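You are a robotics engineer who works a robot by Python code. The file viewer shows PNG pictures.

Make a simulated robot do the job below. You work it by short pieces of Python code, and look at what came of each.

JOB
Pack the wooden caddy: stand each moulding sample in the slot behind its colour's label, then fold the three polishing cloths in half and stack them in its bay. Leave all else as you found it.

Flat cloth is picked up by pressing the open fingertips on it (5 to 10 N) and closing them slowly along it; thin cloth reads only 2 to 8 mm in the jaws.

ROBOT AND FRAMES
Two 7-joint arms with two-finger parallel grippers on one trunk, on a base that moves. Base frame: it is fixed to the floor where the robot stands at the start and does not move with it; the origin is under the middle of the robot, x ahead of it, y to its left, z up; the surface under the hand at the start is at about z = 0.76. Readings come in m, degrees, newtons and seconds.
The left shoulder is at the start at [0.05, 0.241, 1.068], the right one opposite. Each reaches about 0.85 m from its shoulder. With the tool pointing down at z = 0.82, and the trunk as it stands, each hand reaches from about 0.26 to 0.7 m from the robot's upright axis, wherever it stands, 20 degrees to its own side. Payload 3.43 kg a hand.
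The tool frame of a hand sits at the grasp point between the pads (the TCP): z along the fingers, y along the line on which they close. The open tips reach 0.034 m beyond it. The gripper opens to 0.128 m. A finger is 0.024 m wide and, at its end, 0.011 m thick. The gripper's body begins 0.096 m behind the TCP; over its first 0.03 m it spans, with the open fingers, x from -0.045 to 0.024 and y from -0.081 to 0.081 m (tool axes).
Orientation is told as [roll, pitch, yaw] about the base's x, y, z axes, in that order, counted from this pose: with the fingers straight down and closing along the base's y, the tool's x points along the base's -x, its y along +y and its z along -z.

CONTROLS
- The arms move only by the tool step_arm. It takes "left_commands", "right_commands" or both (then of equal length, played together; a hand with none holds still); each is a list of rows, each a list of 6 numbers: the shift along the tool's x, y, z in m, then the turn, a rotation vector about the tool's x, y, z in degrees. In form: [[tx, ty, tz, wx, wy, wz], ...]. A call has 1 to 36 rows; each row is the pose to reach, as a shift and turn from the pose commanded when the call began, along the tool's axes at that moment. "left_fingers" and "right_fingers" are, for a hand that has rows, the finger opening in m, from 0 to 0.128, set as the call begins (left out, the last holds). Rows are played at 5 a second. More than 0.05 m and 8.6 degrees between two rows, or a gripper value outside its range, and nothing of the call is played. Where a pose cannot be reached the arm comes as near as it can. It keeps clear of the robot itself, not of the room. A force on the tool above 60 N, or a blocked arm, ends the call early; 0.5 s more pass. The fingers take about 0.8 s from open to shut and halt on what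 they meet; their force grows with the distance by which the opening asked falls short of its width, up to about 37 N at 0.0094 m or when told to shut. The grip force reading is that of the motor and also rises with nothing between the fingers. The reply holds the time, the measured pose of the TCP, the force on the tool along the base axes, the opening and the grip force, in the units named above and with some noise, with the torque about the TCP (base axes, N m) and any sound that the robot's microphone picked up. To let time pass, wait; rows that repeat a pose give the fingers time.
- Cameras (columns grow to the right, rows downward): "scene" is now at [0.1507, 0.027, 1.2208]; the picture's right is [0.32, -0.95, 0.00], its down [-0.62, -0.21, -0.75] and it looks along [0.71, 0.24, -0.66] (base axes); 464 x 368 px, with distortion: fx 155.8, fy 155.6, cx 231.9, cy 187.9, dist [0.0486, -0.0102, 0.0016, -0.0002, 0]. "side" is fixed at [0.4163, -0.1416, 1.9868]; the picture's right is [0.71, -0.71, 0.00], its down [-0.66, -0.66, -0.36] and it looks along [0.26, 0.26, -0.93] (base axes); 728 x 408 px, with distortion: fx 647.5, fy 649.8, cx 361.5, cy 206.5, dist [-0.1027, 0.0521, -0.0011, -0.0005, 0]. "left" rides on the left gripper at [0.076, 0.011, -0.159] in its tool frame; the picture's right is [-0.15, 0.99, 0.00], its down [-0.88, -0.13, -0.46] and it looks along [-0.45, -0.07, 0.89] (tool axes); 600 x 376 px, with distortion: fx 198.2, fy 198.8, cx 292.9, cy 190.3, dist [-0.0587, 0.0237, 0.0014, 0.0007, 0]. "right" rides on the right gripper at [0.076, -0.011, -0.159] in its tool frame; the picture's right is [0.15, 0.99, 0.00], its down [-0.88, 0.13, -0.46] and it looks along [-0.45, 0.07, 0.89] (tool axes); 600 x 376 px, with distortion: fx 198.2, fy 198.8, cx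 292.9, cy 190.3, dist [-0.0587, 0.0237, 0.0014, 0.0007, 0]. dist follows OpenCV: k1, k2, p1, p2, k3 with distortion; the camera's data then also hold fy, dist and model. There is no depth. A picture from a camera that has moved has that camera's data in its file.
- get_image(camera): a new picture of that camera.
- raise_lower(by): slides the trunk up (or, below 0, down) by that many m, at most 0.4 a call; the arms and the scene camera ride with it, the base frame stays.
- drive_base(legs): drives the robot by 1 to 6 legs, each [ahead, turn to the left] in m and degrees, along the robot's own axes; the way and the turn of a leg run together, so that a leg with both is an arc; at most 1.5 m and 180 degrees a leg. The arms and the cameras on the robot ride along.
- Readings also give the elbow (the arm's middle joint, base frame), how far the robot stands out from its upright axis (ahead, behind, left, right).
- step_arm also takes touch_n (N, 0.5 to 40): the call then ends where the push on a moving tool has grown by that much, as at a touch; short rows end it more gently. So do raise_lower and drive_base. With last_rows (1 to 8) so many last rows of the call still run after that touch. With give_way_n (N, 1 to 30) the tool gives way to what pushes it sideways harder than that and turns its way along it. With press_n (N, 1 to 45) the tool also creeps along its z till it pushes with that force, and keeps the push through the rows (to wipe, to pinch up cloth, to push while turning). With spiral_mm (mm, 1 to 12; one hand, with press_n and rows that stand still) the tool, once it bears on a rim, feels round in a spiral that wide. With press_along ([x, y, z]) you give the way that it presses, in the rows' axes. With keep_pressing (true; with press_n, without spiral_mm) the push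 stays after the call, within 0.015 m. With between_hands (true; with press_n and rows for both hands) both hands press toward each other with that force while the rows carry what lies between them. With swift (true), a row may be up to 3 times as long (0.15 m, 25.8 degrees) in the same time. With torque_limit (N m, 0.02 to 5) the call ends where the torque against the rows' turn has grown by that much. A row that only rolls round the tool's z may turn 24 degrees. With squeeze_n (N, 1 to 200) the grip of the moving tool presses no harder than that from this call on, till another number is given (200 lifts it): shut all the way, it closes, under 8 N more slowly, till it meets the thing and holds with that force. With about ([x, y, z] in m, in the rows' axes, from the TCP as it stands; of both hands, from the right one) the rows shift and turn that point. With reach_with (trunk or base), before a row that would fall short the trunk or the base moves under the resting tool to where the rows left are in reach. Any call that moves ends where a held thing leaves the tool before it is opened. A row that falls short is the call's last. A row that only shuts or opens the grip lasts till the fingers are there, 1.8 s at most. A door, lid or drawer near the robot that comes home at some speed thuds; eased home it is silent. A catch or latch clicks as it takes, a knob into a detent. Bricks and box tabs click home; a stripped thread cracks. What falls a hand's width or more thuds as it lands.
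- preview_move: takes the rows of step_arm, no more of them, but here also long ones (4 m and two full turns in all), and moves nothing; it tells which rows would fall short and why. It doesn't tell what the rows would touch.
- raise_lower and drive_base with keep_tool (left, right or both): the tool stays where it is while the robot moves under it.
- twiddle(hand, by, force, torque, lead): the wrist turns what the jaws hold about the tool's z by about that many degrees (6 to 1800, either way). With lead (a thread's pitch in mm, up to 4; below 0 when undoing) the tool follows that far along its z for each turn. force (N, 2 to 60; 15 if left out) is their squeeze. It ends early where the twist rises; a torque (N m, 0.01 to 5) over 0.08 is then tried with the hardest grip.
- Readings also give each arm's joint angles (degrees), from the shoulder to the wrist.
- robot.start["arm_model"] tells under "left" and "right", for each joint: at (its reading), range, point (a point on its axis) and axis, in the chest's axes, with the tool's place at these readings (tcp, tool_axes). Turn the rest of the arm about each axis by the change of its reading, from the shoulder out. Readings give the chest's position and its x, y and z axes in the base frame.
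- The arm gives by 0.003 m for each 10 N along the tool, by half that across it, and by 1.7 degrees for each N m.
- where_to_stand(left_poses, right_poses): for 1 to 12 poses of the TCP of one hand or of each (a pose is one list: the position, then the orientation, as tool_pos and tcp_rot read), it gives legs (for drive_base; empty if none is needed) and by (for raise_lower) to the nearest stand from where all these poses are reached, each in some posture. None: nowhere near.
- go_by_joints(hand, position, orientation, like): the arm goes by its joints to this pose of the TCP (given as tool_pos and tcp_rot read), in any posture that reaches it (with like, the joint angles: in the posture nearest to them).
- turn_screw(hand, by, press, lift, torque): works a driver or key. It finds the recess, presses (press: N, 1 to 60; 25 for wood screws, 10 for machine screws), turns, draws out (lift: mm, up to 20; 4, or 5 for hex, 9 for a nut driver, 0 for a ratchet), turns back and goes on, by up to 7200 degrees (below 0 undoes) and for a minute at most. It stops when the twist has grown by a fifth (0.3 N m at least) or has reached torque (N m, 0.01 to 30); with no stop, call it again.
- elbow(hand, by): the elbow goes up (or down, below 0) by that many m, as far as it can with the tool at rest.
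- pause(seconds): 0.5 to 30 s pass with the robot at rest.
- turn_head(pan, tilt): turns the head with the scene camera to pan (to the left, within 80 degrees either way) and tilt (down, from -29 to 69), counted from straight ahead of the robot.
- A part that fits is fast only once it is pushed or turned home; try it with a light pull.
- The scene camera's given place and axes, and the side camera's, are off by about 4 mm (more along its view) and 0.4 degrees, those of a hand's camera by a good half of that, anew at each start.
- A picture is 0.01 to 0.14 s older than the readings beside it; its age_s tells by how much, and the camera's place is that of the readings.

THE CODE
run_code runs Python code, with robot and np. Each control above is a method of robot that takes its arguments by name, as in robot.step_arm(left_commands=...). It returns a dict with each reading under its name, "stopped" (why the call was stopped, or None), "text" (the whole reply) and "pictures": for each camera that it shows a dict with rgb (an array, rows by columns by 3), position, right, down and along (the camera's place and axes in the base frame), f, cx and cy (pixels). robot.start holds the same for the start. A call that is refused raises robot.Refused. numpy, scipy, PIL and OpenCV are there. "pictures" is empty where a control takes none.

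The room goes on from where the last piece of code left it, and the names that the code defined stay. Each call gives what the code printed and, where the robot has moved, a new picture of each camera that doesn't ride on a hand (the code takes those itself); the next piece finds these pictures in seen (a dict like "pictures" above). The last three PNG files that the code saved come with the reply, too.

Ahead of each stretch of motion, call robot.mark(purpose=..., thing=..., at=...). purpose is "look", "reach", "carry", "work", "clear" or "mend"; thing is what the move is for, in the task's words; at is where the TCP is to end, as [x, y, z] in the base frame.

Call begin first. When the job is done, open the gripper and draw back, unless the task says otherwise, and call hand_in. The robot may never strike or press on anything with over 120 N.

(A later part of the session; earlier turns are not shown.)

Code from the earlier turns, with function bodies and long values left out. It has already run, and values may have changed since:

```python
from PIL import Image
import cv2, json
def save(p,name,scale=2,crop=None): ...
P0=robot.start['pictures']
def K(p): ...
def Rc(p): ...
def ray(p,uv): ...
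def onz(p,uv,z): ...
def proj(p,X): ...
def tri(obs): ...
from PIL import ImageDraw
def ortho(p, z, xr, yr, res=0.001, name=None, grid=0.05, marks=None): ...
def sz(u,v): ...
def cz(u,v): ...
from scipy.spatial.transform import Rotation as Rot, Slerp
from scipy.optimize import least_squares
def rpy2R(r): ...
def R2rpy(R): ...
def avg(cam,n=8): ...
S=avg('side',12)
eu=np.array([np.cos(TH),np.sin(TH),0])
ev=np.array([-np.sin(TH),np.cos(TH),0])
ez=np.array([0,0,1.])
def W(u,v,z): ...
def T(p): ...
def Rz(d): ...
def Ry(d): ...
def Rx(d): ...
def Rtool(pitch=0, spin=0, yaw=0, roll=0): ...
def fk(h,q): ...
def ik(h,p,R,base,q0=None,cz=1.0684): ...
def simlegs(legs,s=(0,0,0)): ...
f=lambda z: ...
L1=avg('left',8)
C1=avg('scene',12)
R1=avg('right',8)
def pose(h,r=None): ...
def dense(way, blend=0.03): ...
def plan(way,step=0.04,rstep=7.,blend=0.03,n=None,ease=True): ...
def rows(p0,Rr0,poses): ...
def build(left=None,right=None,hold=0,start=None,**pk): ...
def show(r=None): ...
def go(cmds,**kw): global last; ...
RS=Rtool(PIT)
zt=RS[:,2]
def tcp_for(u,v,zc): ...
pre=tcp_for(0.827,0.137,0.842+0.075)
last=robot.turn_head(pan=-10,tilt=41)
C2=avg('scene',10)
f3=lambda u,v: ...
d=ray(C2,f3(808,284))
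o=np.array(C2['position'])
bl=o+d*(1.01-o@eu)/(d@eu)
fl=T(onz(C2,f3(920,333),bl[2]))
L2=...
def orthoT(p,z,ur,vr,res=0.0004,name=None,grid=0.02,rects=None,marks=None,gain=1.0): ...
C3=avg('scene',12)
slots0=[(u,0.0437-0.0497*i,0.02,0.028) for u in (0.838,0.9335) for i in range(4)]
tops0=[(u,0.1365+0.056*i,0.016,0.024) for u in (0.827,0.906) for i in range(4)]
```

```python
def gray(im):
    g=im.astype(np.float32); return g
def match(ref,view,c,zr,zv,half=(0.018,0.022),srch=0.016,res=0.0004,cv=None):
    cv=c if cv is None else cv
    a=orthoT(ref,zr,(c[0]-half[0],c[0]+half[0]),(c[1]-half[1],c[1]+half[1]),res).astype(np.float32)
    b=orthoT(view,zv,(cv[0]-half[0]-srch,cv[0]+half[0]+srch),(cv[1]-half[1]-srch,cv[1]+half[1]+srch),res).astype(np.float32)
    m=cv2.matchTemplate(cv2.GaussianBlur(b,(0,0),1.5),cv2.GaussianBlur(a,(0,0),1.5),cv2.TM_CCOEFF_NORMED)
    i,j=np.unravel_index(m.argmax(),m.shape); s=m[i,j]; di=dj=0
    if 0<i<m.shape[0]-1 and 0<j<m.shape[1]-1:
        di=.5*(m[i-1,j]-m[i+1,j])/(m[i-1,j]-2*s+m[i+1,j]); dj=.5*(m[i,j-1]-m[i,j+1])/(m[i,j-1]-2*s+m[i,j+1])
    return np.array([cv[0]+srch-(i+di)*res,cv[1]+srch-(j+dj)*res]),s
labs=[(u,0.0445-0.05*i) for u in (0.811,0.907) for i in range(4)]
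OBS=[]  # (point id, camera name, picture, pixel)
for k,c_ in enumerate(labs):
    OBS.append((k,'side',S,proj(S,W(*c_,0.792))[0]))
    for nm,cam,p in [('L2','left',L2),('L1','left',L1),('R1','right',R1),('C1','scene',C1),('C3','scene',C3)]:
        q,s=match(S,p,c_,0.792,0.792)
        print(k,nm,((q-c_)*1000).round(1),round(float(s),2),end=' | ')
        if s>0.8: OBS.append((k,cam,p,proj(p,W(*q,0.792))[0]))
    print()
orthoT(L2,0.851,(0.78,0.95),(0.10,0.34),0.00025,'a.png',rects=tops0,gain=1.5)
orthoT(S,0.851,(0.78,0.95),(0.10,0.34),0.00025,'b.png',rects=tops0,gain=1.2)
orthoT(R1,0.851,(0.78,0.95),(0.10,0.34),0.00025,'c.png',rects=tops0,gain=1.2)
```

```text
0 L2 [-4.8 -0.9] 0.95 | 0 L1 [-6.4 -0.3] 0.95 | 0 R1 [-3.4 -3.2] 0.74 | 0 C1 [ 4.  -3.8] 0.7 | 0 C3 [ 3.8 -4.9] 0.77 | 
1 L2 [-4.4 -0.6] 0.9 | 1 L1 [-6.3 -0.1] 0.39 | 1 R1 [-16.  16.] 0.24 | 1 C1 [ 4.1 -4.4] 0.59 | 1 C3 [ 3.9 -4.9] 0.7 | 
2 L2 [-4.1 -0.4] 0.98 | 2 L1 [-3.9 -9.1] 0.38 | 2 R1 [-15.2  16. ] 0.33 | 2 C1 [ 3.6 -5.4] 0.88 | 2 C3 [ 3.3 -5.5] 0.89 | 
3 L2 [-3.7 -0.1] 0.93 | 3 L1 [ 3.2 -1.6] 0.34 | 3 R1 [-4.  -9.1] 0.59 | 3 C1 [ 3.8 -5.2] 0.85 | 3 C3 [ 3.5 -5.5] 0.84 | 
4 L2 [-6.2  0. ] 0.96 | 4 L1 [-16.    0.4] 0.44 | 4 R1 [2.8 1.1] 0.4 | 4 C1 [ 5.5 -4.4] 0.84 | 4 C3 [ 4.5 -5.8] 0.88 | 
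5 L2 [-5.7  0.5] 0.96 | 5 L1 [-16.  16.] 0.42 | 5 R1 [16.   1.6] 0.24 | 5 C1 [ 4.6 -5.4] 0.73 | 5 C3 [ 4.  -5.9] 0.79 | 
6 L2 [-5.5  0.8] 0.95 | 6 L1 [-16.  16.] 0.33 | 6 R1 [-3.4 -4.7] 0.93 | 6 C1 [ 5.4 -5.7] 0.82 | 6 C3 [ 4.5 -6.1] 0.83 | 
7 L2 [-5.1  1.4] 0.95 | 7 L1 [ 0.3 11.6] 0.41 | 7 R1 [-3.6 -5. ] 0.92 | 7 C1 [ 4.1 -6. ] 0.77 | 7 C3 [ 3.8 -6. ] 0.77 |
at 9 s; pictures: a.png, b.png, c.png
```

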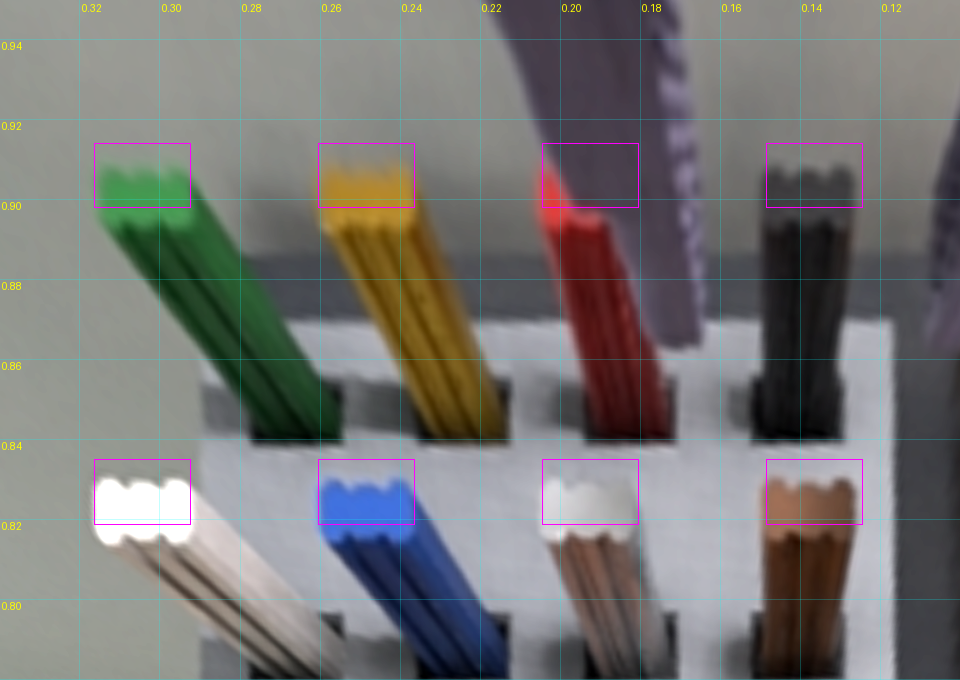

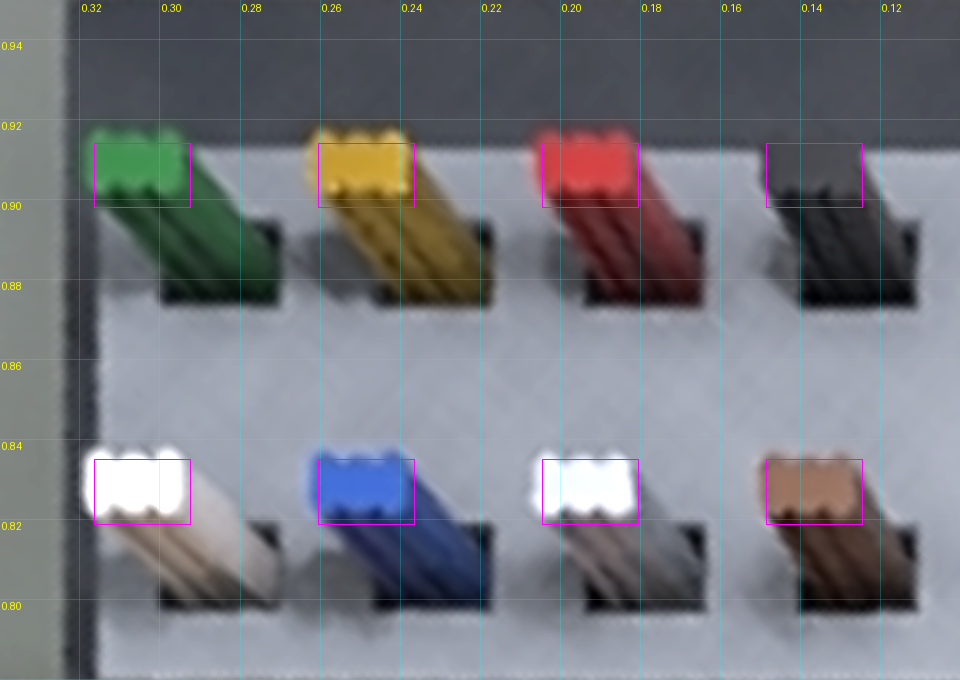

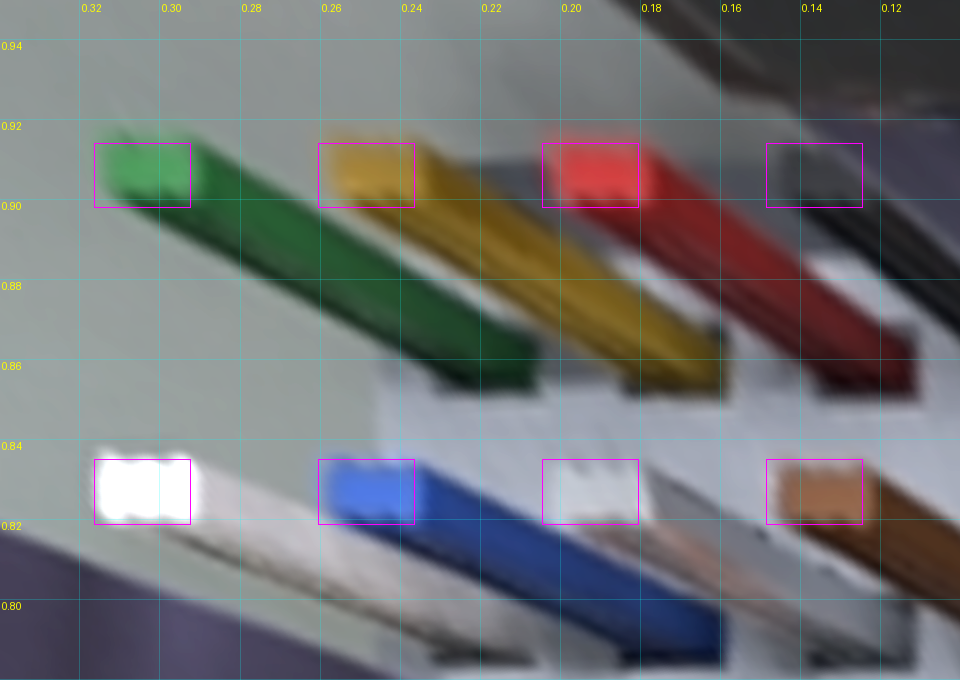

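```python
def px2T(x,y,u1,v1,res): return (u1-y*res,v1-x*res)
names=['white','blue','silver','brown','green','gold','red','black']
hand={'L2':dict(white=(143,511),blue=(367,511),silver=(590,511),brown=(809,510),green=(145,198),gold=(368,198),black=(808,198)),
'S':dict(white=(135,484),blue=(359,486),silver=(585,486),brown=(811,487),green=(137,163),gold=(359,163),red=(586,164),black=(812,165)),
'R1':dict(white=(147,488),blue=(374,490),silver=(599,491),brown=(826,493),green=(152,168),gold=(378,170),red=(603,170))}
for nm,cam,p in [('L2','left',L2),('S','side',S),('R1','right',R1)]:
    for n,xy in hand[nm].items(): OBS.append((10+names.index(n),cam,p,proj(p,W(*px2T(*xy,0.95,0.34,0.00025),0.851))[0]))
orthoT(L1,0.851,(0.78,0.95),(0.10,0.34),0.00025,'a.png',rects=tops0,gain=1.5)
def overlay(p,lines,name,crop,scale=6,gain=1.5):
    I=Image.fromarray(np.clip(p['rgb']*gain,0,255).astype(np.uint8)).crop(crop); I=I.resize((I.width*scale,I.height*scale),Image.BICUBIC); D=ImageDraw.Draw(I)
    for L,col in lines:
        q=(proj(p,L)-np.array(crop[:2])+.5)*scale; D.line([tuple(x) for x in q],fill=col)
    I.save(name)
def fingerlines(p0,Rt,w):
    out=[]
    for s in (-1,1):
        out.append(([p0+Rt@np.array(x) for x in [(0.012,s*w/2,-0.03),(0.012,s*w/2,0.034),(-0.012,s*w/2,0.034),(-0.012,s*w/2,-0.03)]],(0,255,0)))
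        out.append(([p0+Rt@np.array(x) for x in [(0.012,s*w/2,0.034),(0.012,s*(w/2+0.011),0.034),(0.012,s*(w/2+0.011),0.0)]],(255,255,0)))
    return out
overlay(L2,fingerlines(*pose('left'),0.042),'b.png',(215,130,385,255),7,2.0)
overlay(P0['left'],fingerlines(*pose('left',robot.start),0.128),'c.png',(160,130,460,255),4,1.6)
```

```text
at 9 s; pictures: a.png, b.png, c.png
```

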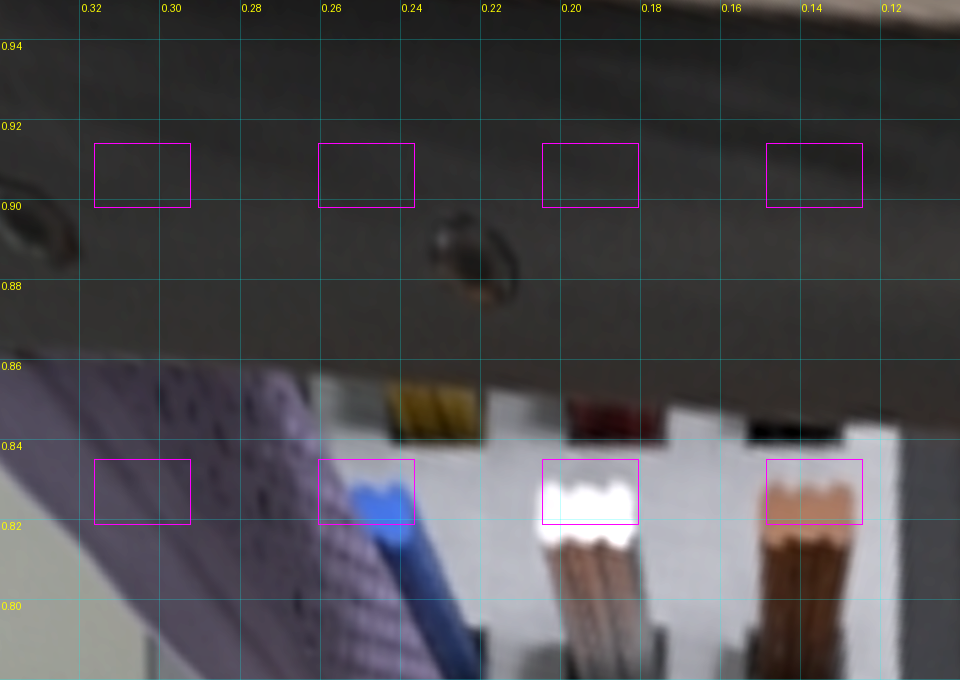

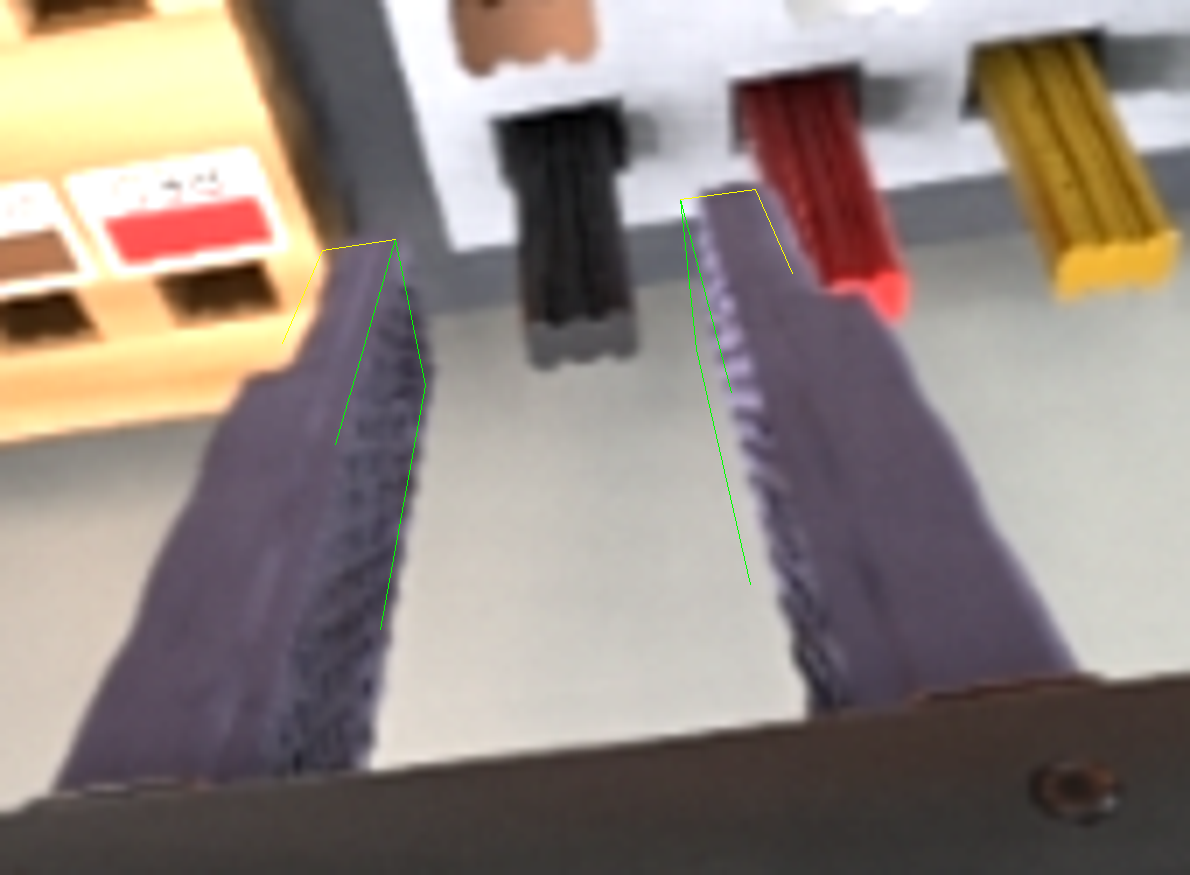

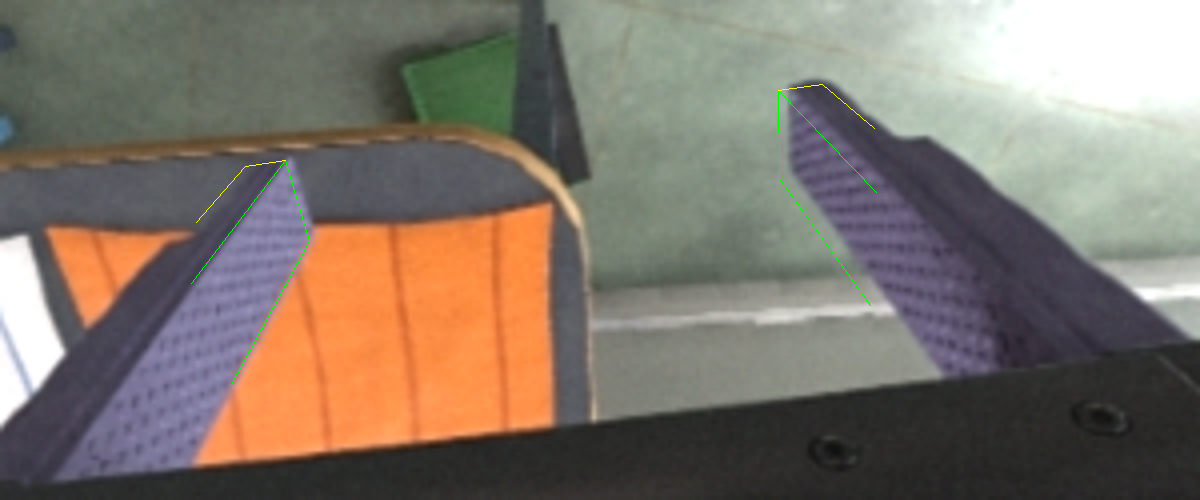

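```python
for n,xy in dict(silver=(588,515),brown=(807,516)).items(): OBS.append((10+names.index(n),'left',L1,proj(L1,W(*px2T(*xy,0.95,0.34,0.00025),0.851))[0]))
p0_,Rt_=pose('left')
FIX=[(L2,p0_+Rt_@np.array(x),np.array([215+a/7-.5,130+b/7-.5])) for x,(a,b) in [((0.012,-0.021,0.034),(407,233)),((0.012,-0.032,0.034),(335,243)),((0.012,0.021,0.034),(698,190)),((0.012,0.032,0.034),(768,180))]]
cams=['left','right','side','scene']
def corr(p,d):
    q=dict(p); R=Rc(p); q['position']=np.array(p['position'])+R.T@d[:3]; Rn=Rot.from_rotvec(d[3:]).as_matrix()@R
    q['right'],q['down'],q['along']=Rn; return q
def bundle():
    ids=sorted({o[0] for o in OBS})
    X0={i:tri([(o[2],o[3]) for o in OBS if o[0]==i])[0] for i in ids}
    def unpack(x):
        D={c:x[6*k:6*k+6] for k,c in enumerate(cams)}; zc,ztop=x[24:26]
        X={i:np.r_[x[26+2*k:28+2*k],zc if i<10 else ztop] for k,i in enumerate(ids)}
        return D,X
    def f(x):
        D,X=unpack(x); r=[]
        for i,c,p,uv in OBS: r+=list((proj(corr(p,D[c]),X[i])[0]-uv)/0.3)
        for p,Xf,uv in FIX: r+=list((proj(corr(p,D['left']),Xf)[0]-uv)/0.5)
        for c in cams:
            s=0.55 if c in('left','right') else 1
            r+=list(D[c][:3]/(np.array([0.003,0.003,0.006])*s))+list(D[c][3:]/np.radians(0.3*s))
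        return np.array(r)
    x0=np.r_[np.zeros(24),0.792,0.851,np.concatenate([X0[i][:2] for i in ids])]
    s=least_squares(f,x0,x_scale=0.001); D,X=unpack(s.x)
    print('rms',np.sqrt(np.mean(s.fun**2)))
    for c in cams: print(c,(D[c][:3]*1000).round(1),np.degrees(D[c][3:]).round(2))
    for i in ids: print(i,T(X[i]))
    return D,X
DC,XB=bundle()
def shot(cam,n=6): return corr(avg(cam,n),DC[cam])
ZC=XB[0][2]; ZT=XB[10][2]
Lc=corr(L2,DC['left']); Sc=corr(S,DC['side'])
orthoT(Lc,ZC,(0.78,0.97),(-0.14,0.08),0.0002,'a.png',grid=0.01,gain=1.3)
orthoT(Sc,ZC,(0.78,0.97),(-0.14,0.08),0.0002,'b.png',grid=0.01)
```

```text
rms 0.476111716594637
left [-1.5  0.5 -1.3] [ 0.24  0.13 -0.13]
right [ 1.1 -0.6  0.9] [ 0.05 -0.05  0.34]
side [ 0.1  0.3 -3.6] [0.2  0.09 0.05]
scene [-0.7  2.6  1.2] [0.26 0.26 0.18]
0 [0.8064 0.0412 0.7925]
1 [ 0.8066 -0.0087  0.7925]
2 [ 0.8068 -0.0587  0.7925]
3 [ 0.807  -0.1086  0.7925]
4 [0.9022 0.0414 0.7925]
5 [ 0.9024 -0.0084  0.7925]
6 [ 0.9024 -0.0585  0.7925]
7 [ 0.9026 -0.1084  0.7925]
10 [0.825  0.3047 0.8494]
11 [0.8248 0.248  0.8494]
12 [0.8247 0.1913 0.8494]
13 [0.8246 0.1354 0.8494]
14 [0.9051 0.3042 0.8494]
15 [0.9051 0.2478 0.8494]
16 [0.9053 0.1914 0.8494]
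17 [0.9048 0.1352 0.8494]
at 9 s; pictures: a.png, b.png
```

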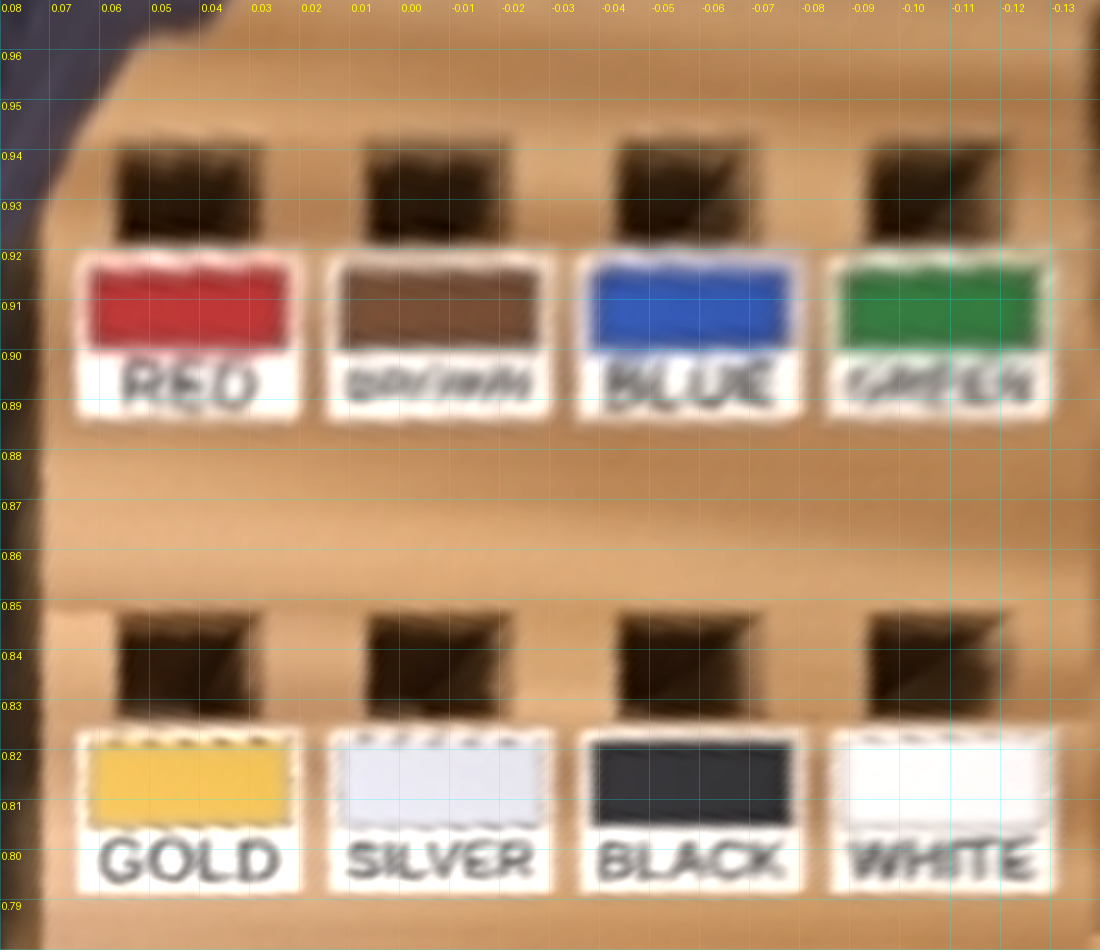

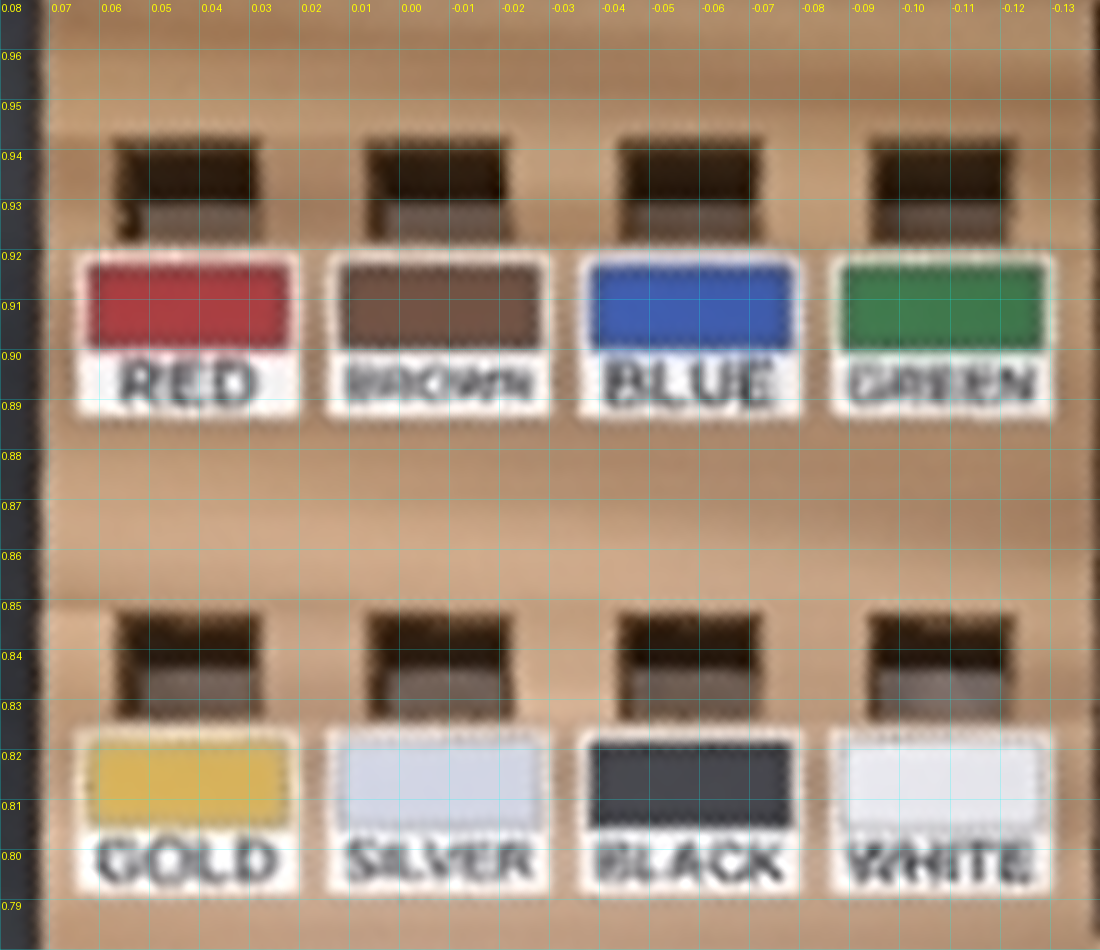

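```python
SAMP={n:T(XB[10+i])[:2] for i,n in enumerate(names)}
SLOT={n:np.array([u,0.0420-0.0501*i]) for u,row in ((0.932,['red','brown','blue','green']),(0.8368,['gold','silver','black','white'])) for i,n in enumerate(row)}
ZG=0.836
def L3(p): return [round(float(x),4) for x in p]
g=tcp_for(*SAMP['brown'],ZG)
robot.mark(purpose='reach',thing='brown moulding sample',at=L3(g))
go(build(left=[(g+ez*0.045,RS),(g,RS)],step=0.025))
A=shot('left'); 
def box(c,du,dv,z,col=(0,255,0)): return ([W(c[0]+a*du/2,c[1]+b*dv/2,z) for a,b in [(-1,-1),(-1,1),(1,1),(1,-1),(-1,-1)]],col)
overlay(A,[box(SAMP['brown'],0.015,0.023,ZT)]+fingerlines(*pose('left'),0.042),'a.png',(200,40,400,250),5,1.8)
```

```text
t 10.8 stopped None
  left uvz [0.8181 0.1353 0.8497] rot [-0.1, -25.0, -4.3] F [-1.3, 1.7, -1.8] w 0.0418 gf 0.0
  right uvz [ 0.5997 -0.4047  0.9701] rot [0.2, 0.1, -94.4] F [1.5, 0.8, -0.3] w 0.0499 gf 0.0
  | left joints allow a turn about the tool's z of: [230.0, -120.0]
at 11 s; pictures: scene, side, a.png
```

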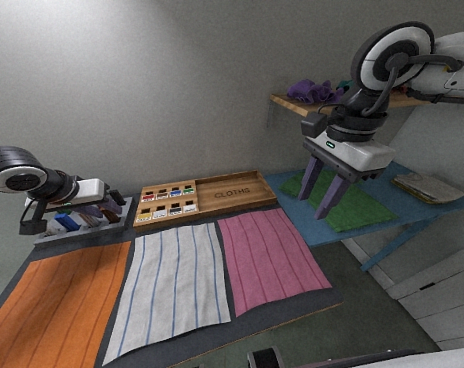

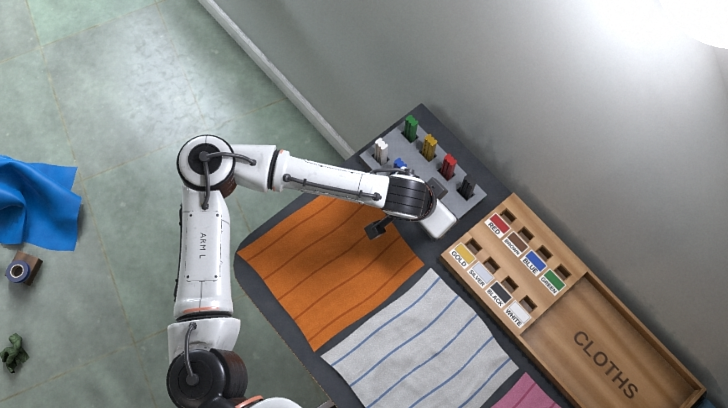

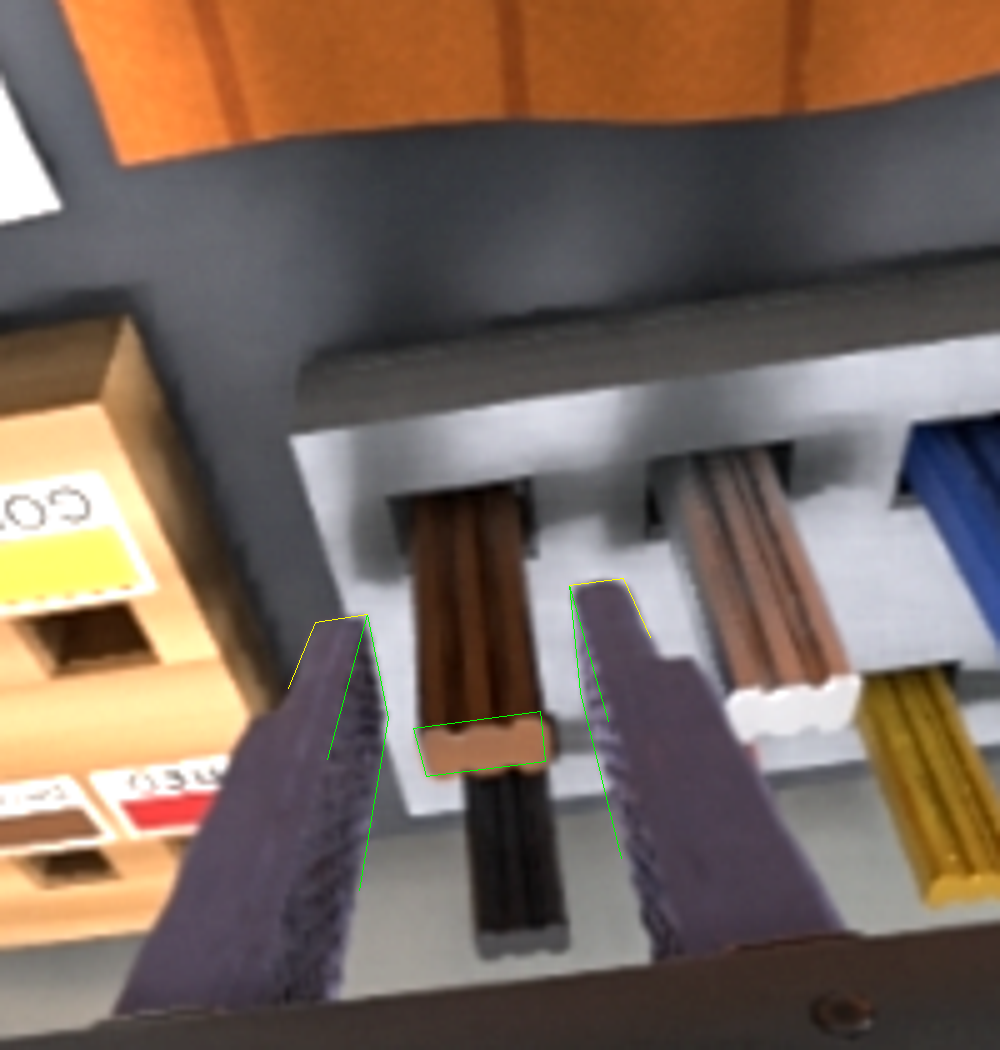

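```python
Z6=[[0.,0,0,0,0,0]]
last=robot.step_arm(left_commands=Z6,left_fingers=0.0,squeeze_n=22); show()
gp,gR=pose('left')
if 0.018<last['left_gripper_width']<0.028:
    tgt=tcp_for(*SLOT['brown'],ZG)
    robot.mark(purpose='carry',thing='brown moulding sample',at=L3(tgt))
    go(build(left=[(g+ez*0.075,RS,0.03),(tgt+ez*0.075,RS,0.03),(tgt+ez*0.043,RS)],step=0.035))
    A=shot('left'); tp=pose('left')[0]; print(T(tp)-T(tgt))
    c0=T(tp+0.015*zt)
    overlay(A,[box(SLOT['brown'],0.021,0.029,ZC),box(c0,0.015,0.023,c0[2]-(ZG-0.7635),(255,0,255))],'a.png',(230,70,370,220),7,1.5)
```

```text
t 12.1 stopped None
  left uvz [0.818  0.1352 0.8497] rot [-0.1, -25.1, -4.3] F [-1.6, 1.5, -1.4] w 0.0231 gf 19.6
  right uvz [ 0.5996 -0.4048  0.9701] rot [0.2, 0.1, -94.4] F [1.4, 0.8, -0.3] w 0.0499 gf 0.1
  | left joints allow a turn about the tool's z of: [230.0, -120.0]
t 14.4 stopped None
  left uvz [ 0.9253 -0.0083  0.8932] rot [-0.3, -25.0, -4.3] F [0.5, 1.3, -2.2] w 0.0229 gf 18.9
  right uvz [ 0.5997 -0.4047  0.9702] rot [0.2, 0.1, -94.4] F [1.0, 0.7, 0.4] w 0.0499 gf 0.0
  | left joints allow a turn about the tool's z of: [220.0, -120.0]
[-0.0003 -0.0002  0.0436]
at 14 s; pictures: scene, side, a.png
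```

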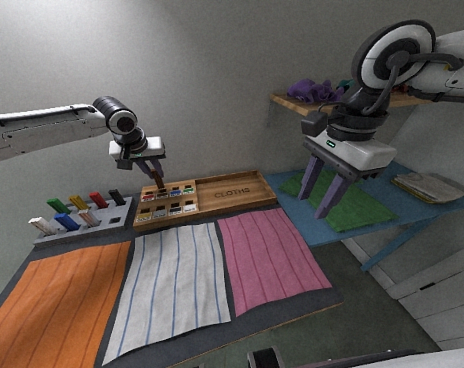

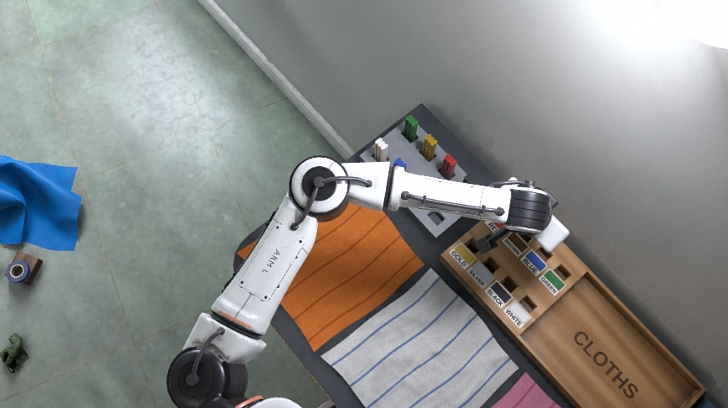

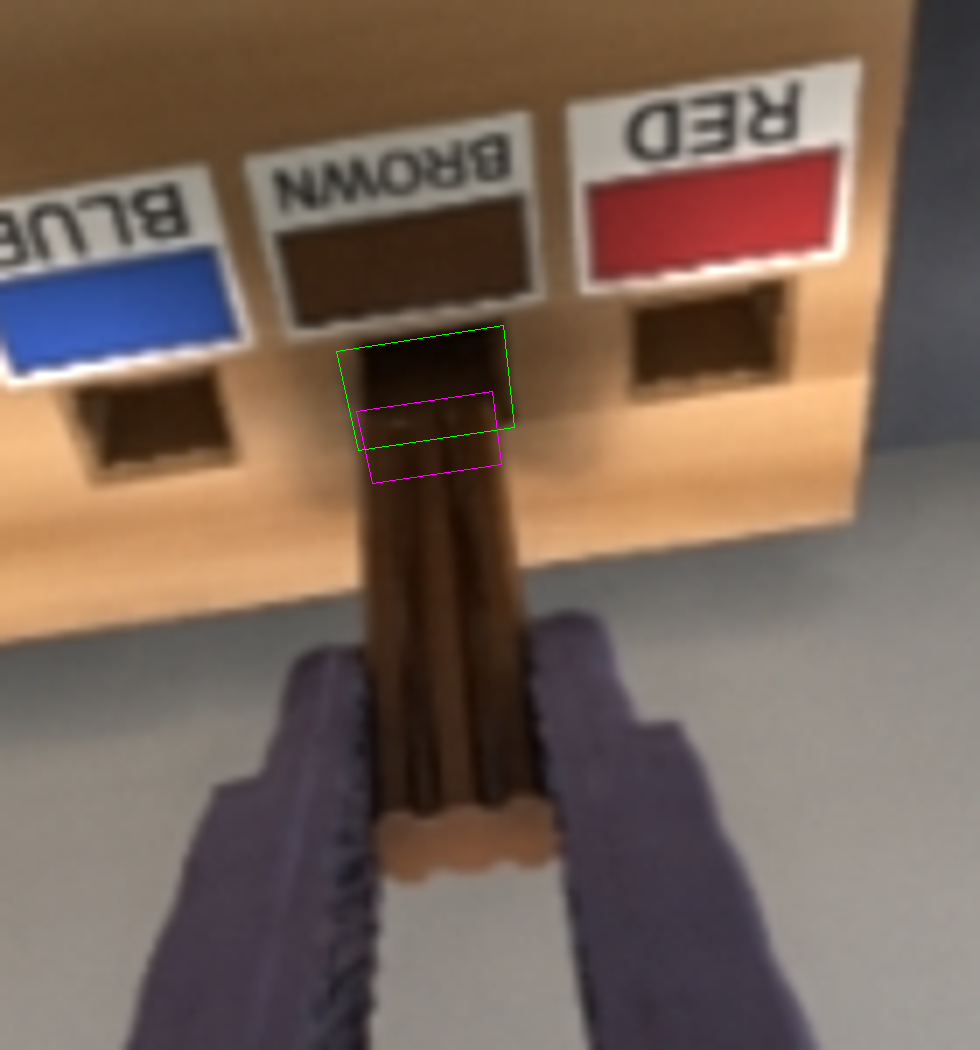

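```python
go(build(left=[(tgt-ez*0.002,RS)],step=0.006,ease=False),touch_n=6)
print(T(pose('left')[0])-T(tgt))
A=shot('left'); overlay(A,[box(SLOT['brown'],0.021,0.029,ZC)],'a.png',(230,70,370,220),7,1.5)
```

```text
t 16.7 stopped stopped in row 8 (left hand): the force on the tool changed by as much as was asked; the commanded pose now lies on the row's line, as far along as the tool got
  left uvz [ 0.9254 -0.0085  0.8569] rot [-0.2, -24.7, -4.7] F [-2.4, 0.3, -1.6] w 0.0229 gf 19.0
  right uvz [ 0.5997 -0.4048  0.9701] rot [0.2, 0.1, -94.4] F [0.7, 0.2, 0.4] w 0.0499 gf 0.1
  | left joints allow a turn about the tool's z of: [220.0, -120.0]
  | stopped in row 8 (left hand): the force on the tool changed by as much as was asked; the commanded pose now lies on the row's line, as far along as the tool got
[-0.0003 -0.0004  0.0073]
at 17 s; pictures: scene, side, a.png
```

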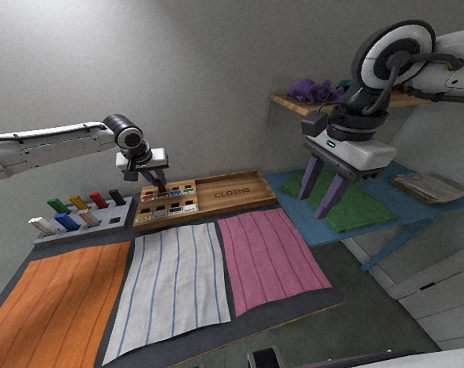

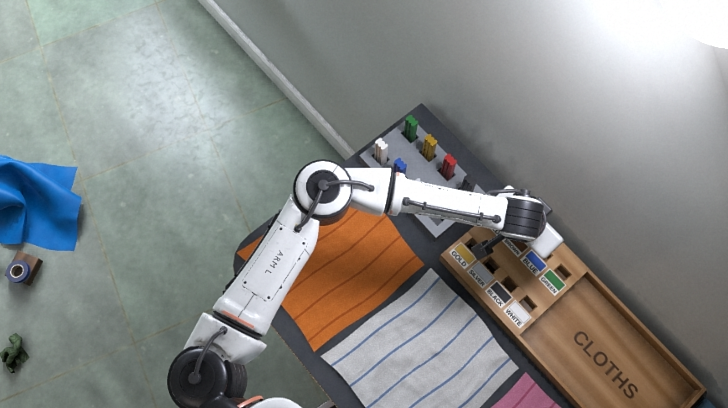

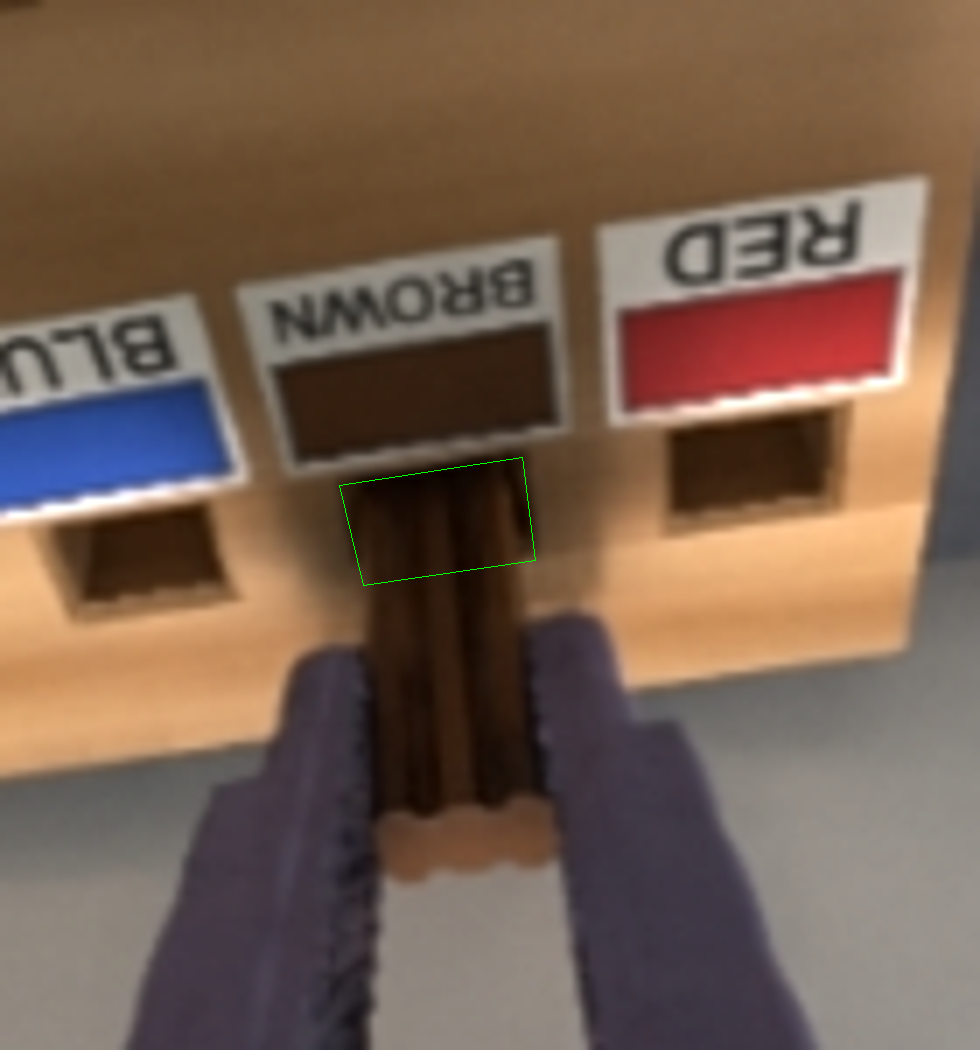

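```python
WOP=0.036
def release(name):
    global last
    p=pose('left')[0]
    robot.mark(purpose='clear',thing=name+' moulding sample',at=L3(p))
    last=robot.step_arm(left_commands=Z6,left_fingers=WOP); print('released',last['left_gripper_width'],last['stopped'])
def reach(name):
    p=pose('left')[0]; g=tcp_for(*SAMP[name],ZG); h=g[2]+0.085
    robot.mark(purpose='reach',thing=name+' moulding sample',at=L3(g))
    go(build(left=[(np.r_[p[:2],h],RS,0.028),(np.r_[g[:2],h],RS,0.028),(g,RS)],step=0.036))
    print('off',((T(pose('left')[0])-T(g))*1000).round(1))
    A=shot('left',3); overlay(A,[box(SAMP[name],0.015,0.023,ZT)],'a.png',(130,40,470,250),3,1.6)
    return g
release('brown'); g=reach('red')
```

```text
released 0.036 None
t 20.0 stopped None
  left uvz [0.8991 0.192  0.8485] rot [0.1, -25.4, -4.9] F [-1.2, 1.7, -1.4] w 0.036 gf 0.0
  right uvz [ 0.5996 -0.4048  0.9701] rot [0.2, 0.1, -94.4] F [0.8, -0.6, 0.7] w 0.0499 gf 0.0
  | left joints allow a turn about the tool's z of: [210.0, -130.0]
off [ 0.2  0.6 -1.1]
at 20 s; pictures: scene, side, a.png
```

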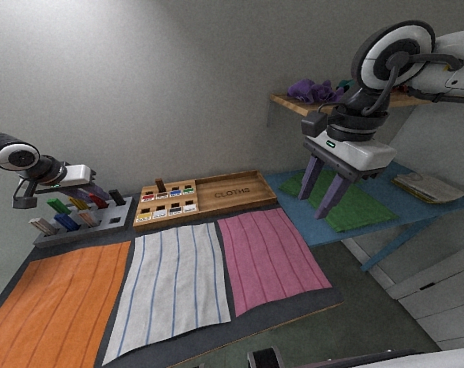

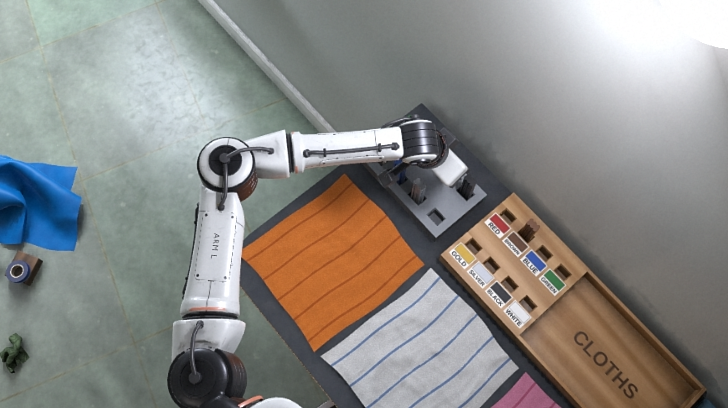

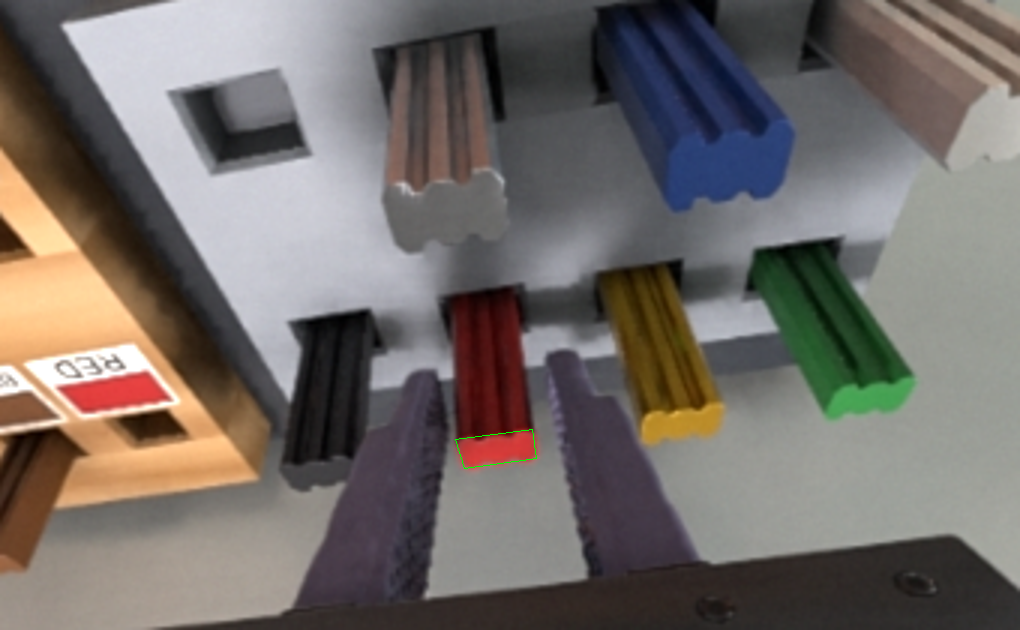

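```python
A=shot('left',6); Sx=shot('side',8)
orthoT(Sx,0.856,(0.88,0.97),(-0.06,0.06),0.0002,'a.png',grid=0.01,rects=[(*SLOT['brown'],0.015,0.023)])
overlay(A,[box(SLOT['brown'],0.015,0.023,0.856),box(SLOT['brown'],0.015,0.023,0.849,(255,0,255))],'b.png',(90,150,200,250),8,1.6)
overlay(A,[box(SAMP['brown'],0.022,0.030,0.787),box(SAMP['brown'],0.022,0.030,0.757,(255,0,255)),box(SAMP['brown'],0.022,0.030,0.7635,(255,255,0))],'c.png',(170,40,260,120),10,1.2)
```

```text
at 20 s; pictures: a.png, b.png, c.png
```

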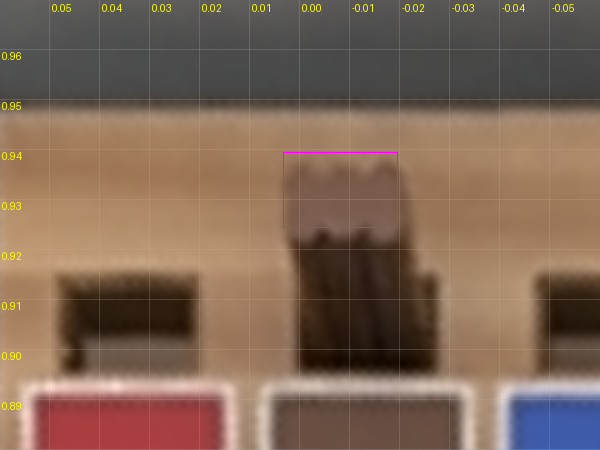

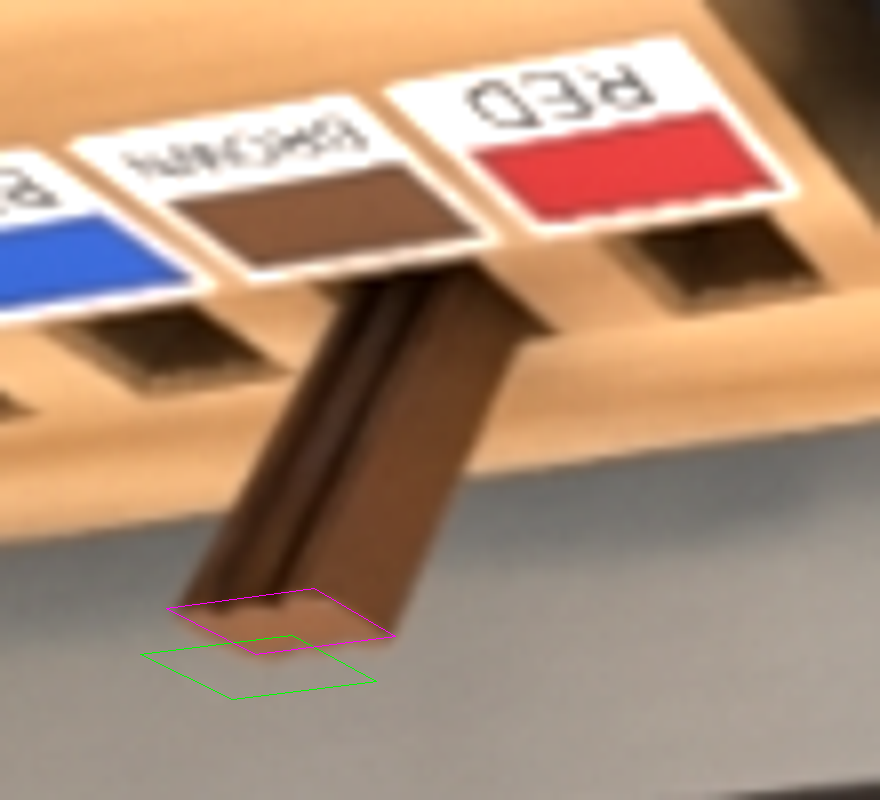

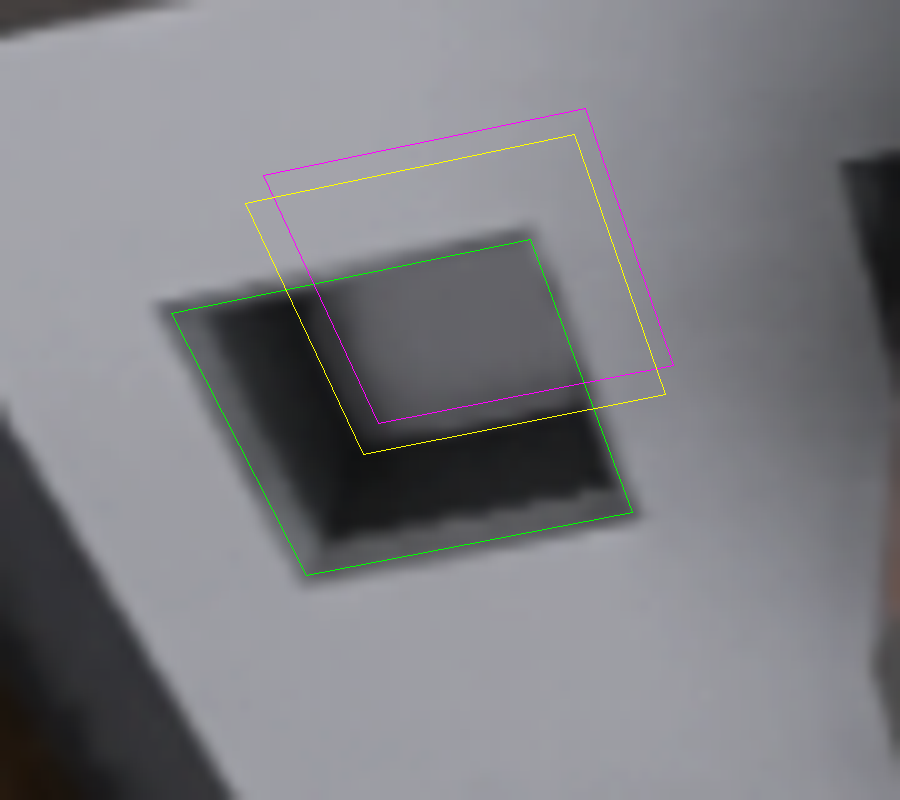

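```python
placed=['brown']
def standing(excl): return [SLOT[n] if n in placed else SAMP[n] for n in names if n!=excl]
def segdist(a,b,c):
    t=np.clip((c-a)@(b-a)/((b-a)@(b-a)),0,1); return np.linalg.norm(a+t*(b-a)-c)
def carry(name):
    global last
    last=robot.step_arm(left_commands=Z6,left_fingers=0.0,squeeze_n=22)
    w=last['left_gripper_width']; print('grip',w,last['left_gripper_force'])
    assert 0.019<w<0.027
    gp=pose('left')[0]; g0=tcp_for(*SAMP[name],ZG); d=gp-g0; d-=ev*(d@ev)   # the grip centres it along v
    tgt=tcp_for(*SLOT[name],ZG)+d
    clear=min(segdist(SAMP[name],SLOT[name],c) for c in standing(name))
    lift,bl=(0.075,0.03) if clear>0.04 else (0.118,0.03)
    print('clear',round(clear,3),'lift',lift)
    robot.mark(purpose='carry',thing=name+' moulding sample',at=L3(tgt))
    go(build(left=[(gp+ez*lift,RS,bl),(tgt+ez*lift,RS,bl),(tgt+ez*0.040,RS)],step=0.036))
    tp=pose('left')[0]; print('hover off',((T(tp)-T(tgt))*1000).round(1))
    A=shot('left',3); c0=T(tp-d+0.015*zt)
    overlay(A,[box(SLOT[name],0.021,0.029,ZC),box(c0,0.015,0.023,c0[2]-(ZG-0.7635),(255,0,255))],'h.png',(230,70,370,220),5,1.5)
    return tgt
def insert(name,tgt):
    go(build(left=[(tgt+ez*0.0005,RS)],step=0.006,ease=False),touch_n=9)
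    e=(T(pose('left')[0])-T(tgt)); print('insert off',(e*1000).round(1))
    return e[2]<0.010
tgt=carry('red'); ok=insert('red',tgt)
A=shot('left',3); overlay(A,[box(SLOT['red'],0.021,0.029,ZC)],'a.png',(230,70,370,220),5,1.5)
```

```text
grip 0.0229 21.0
clear 0.01 lift 0.118
t 23.8 stopped None
  left uvz [0.9252 0.0414 0.8882] rot [0.2, -25.4, -4.4] F [-1.6, 2.1, -2.1] w 0.0229 gf 21.0
  right uvz [ 0.5996 -0.4048  0.9702] rot [0.2, 0.2, -94.4] F [0.6, 0.0, 0.1] w 0.0499 gf 0.0
  | left joints allow a turn about the tool's z of: [220.0, -120.0]
hover off [-0.9 -0.6 39.1]
t 25.7 stopped None
  left uvz [0.9267 0.0425 0.8498] rot [0.4, -24.8, -4.9] F [-0.8, 1.8, -2.6] w 0.0229 gf 20.7
  right uvz [ 0.5997 -0.4048  0.9701] rot [0.2, 0.1, -94.4] F [0.6, -0.1, 0.1] w 0.0499 gf 0.0
  | left joints allow a turn about the tool's z of: [220.0, -120.0]
insert off [0.6 0.5 0.7]
at 26 s; pictures: scene, side, h.png, a.png
```

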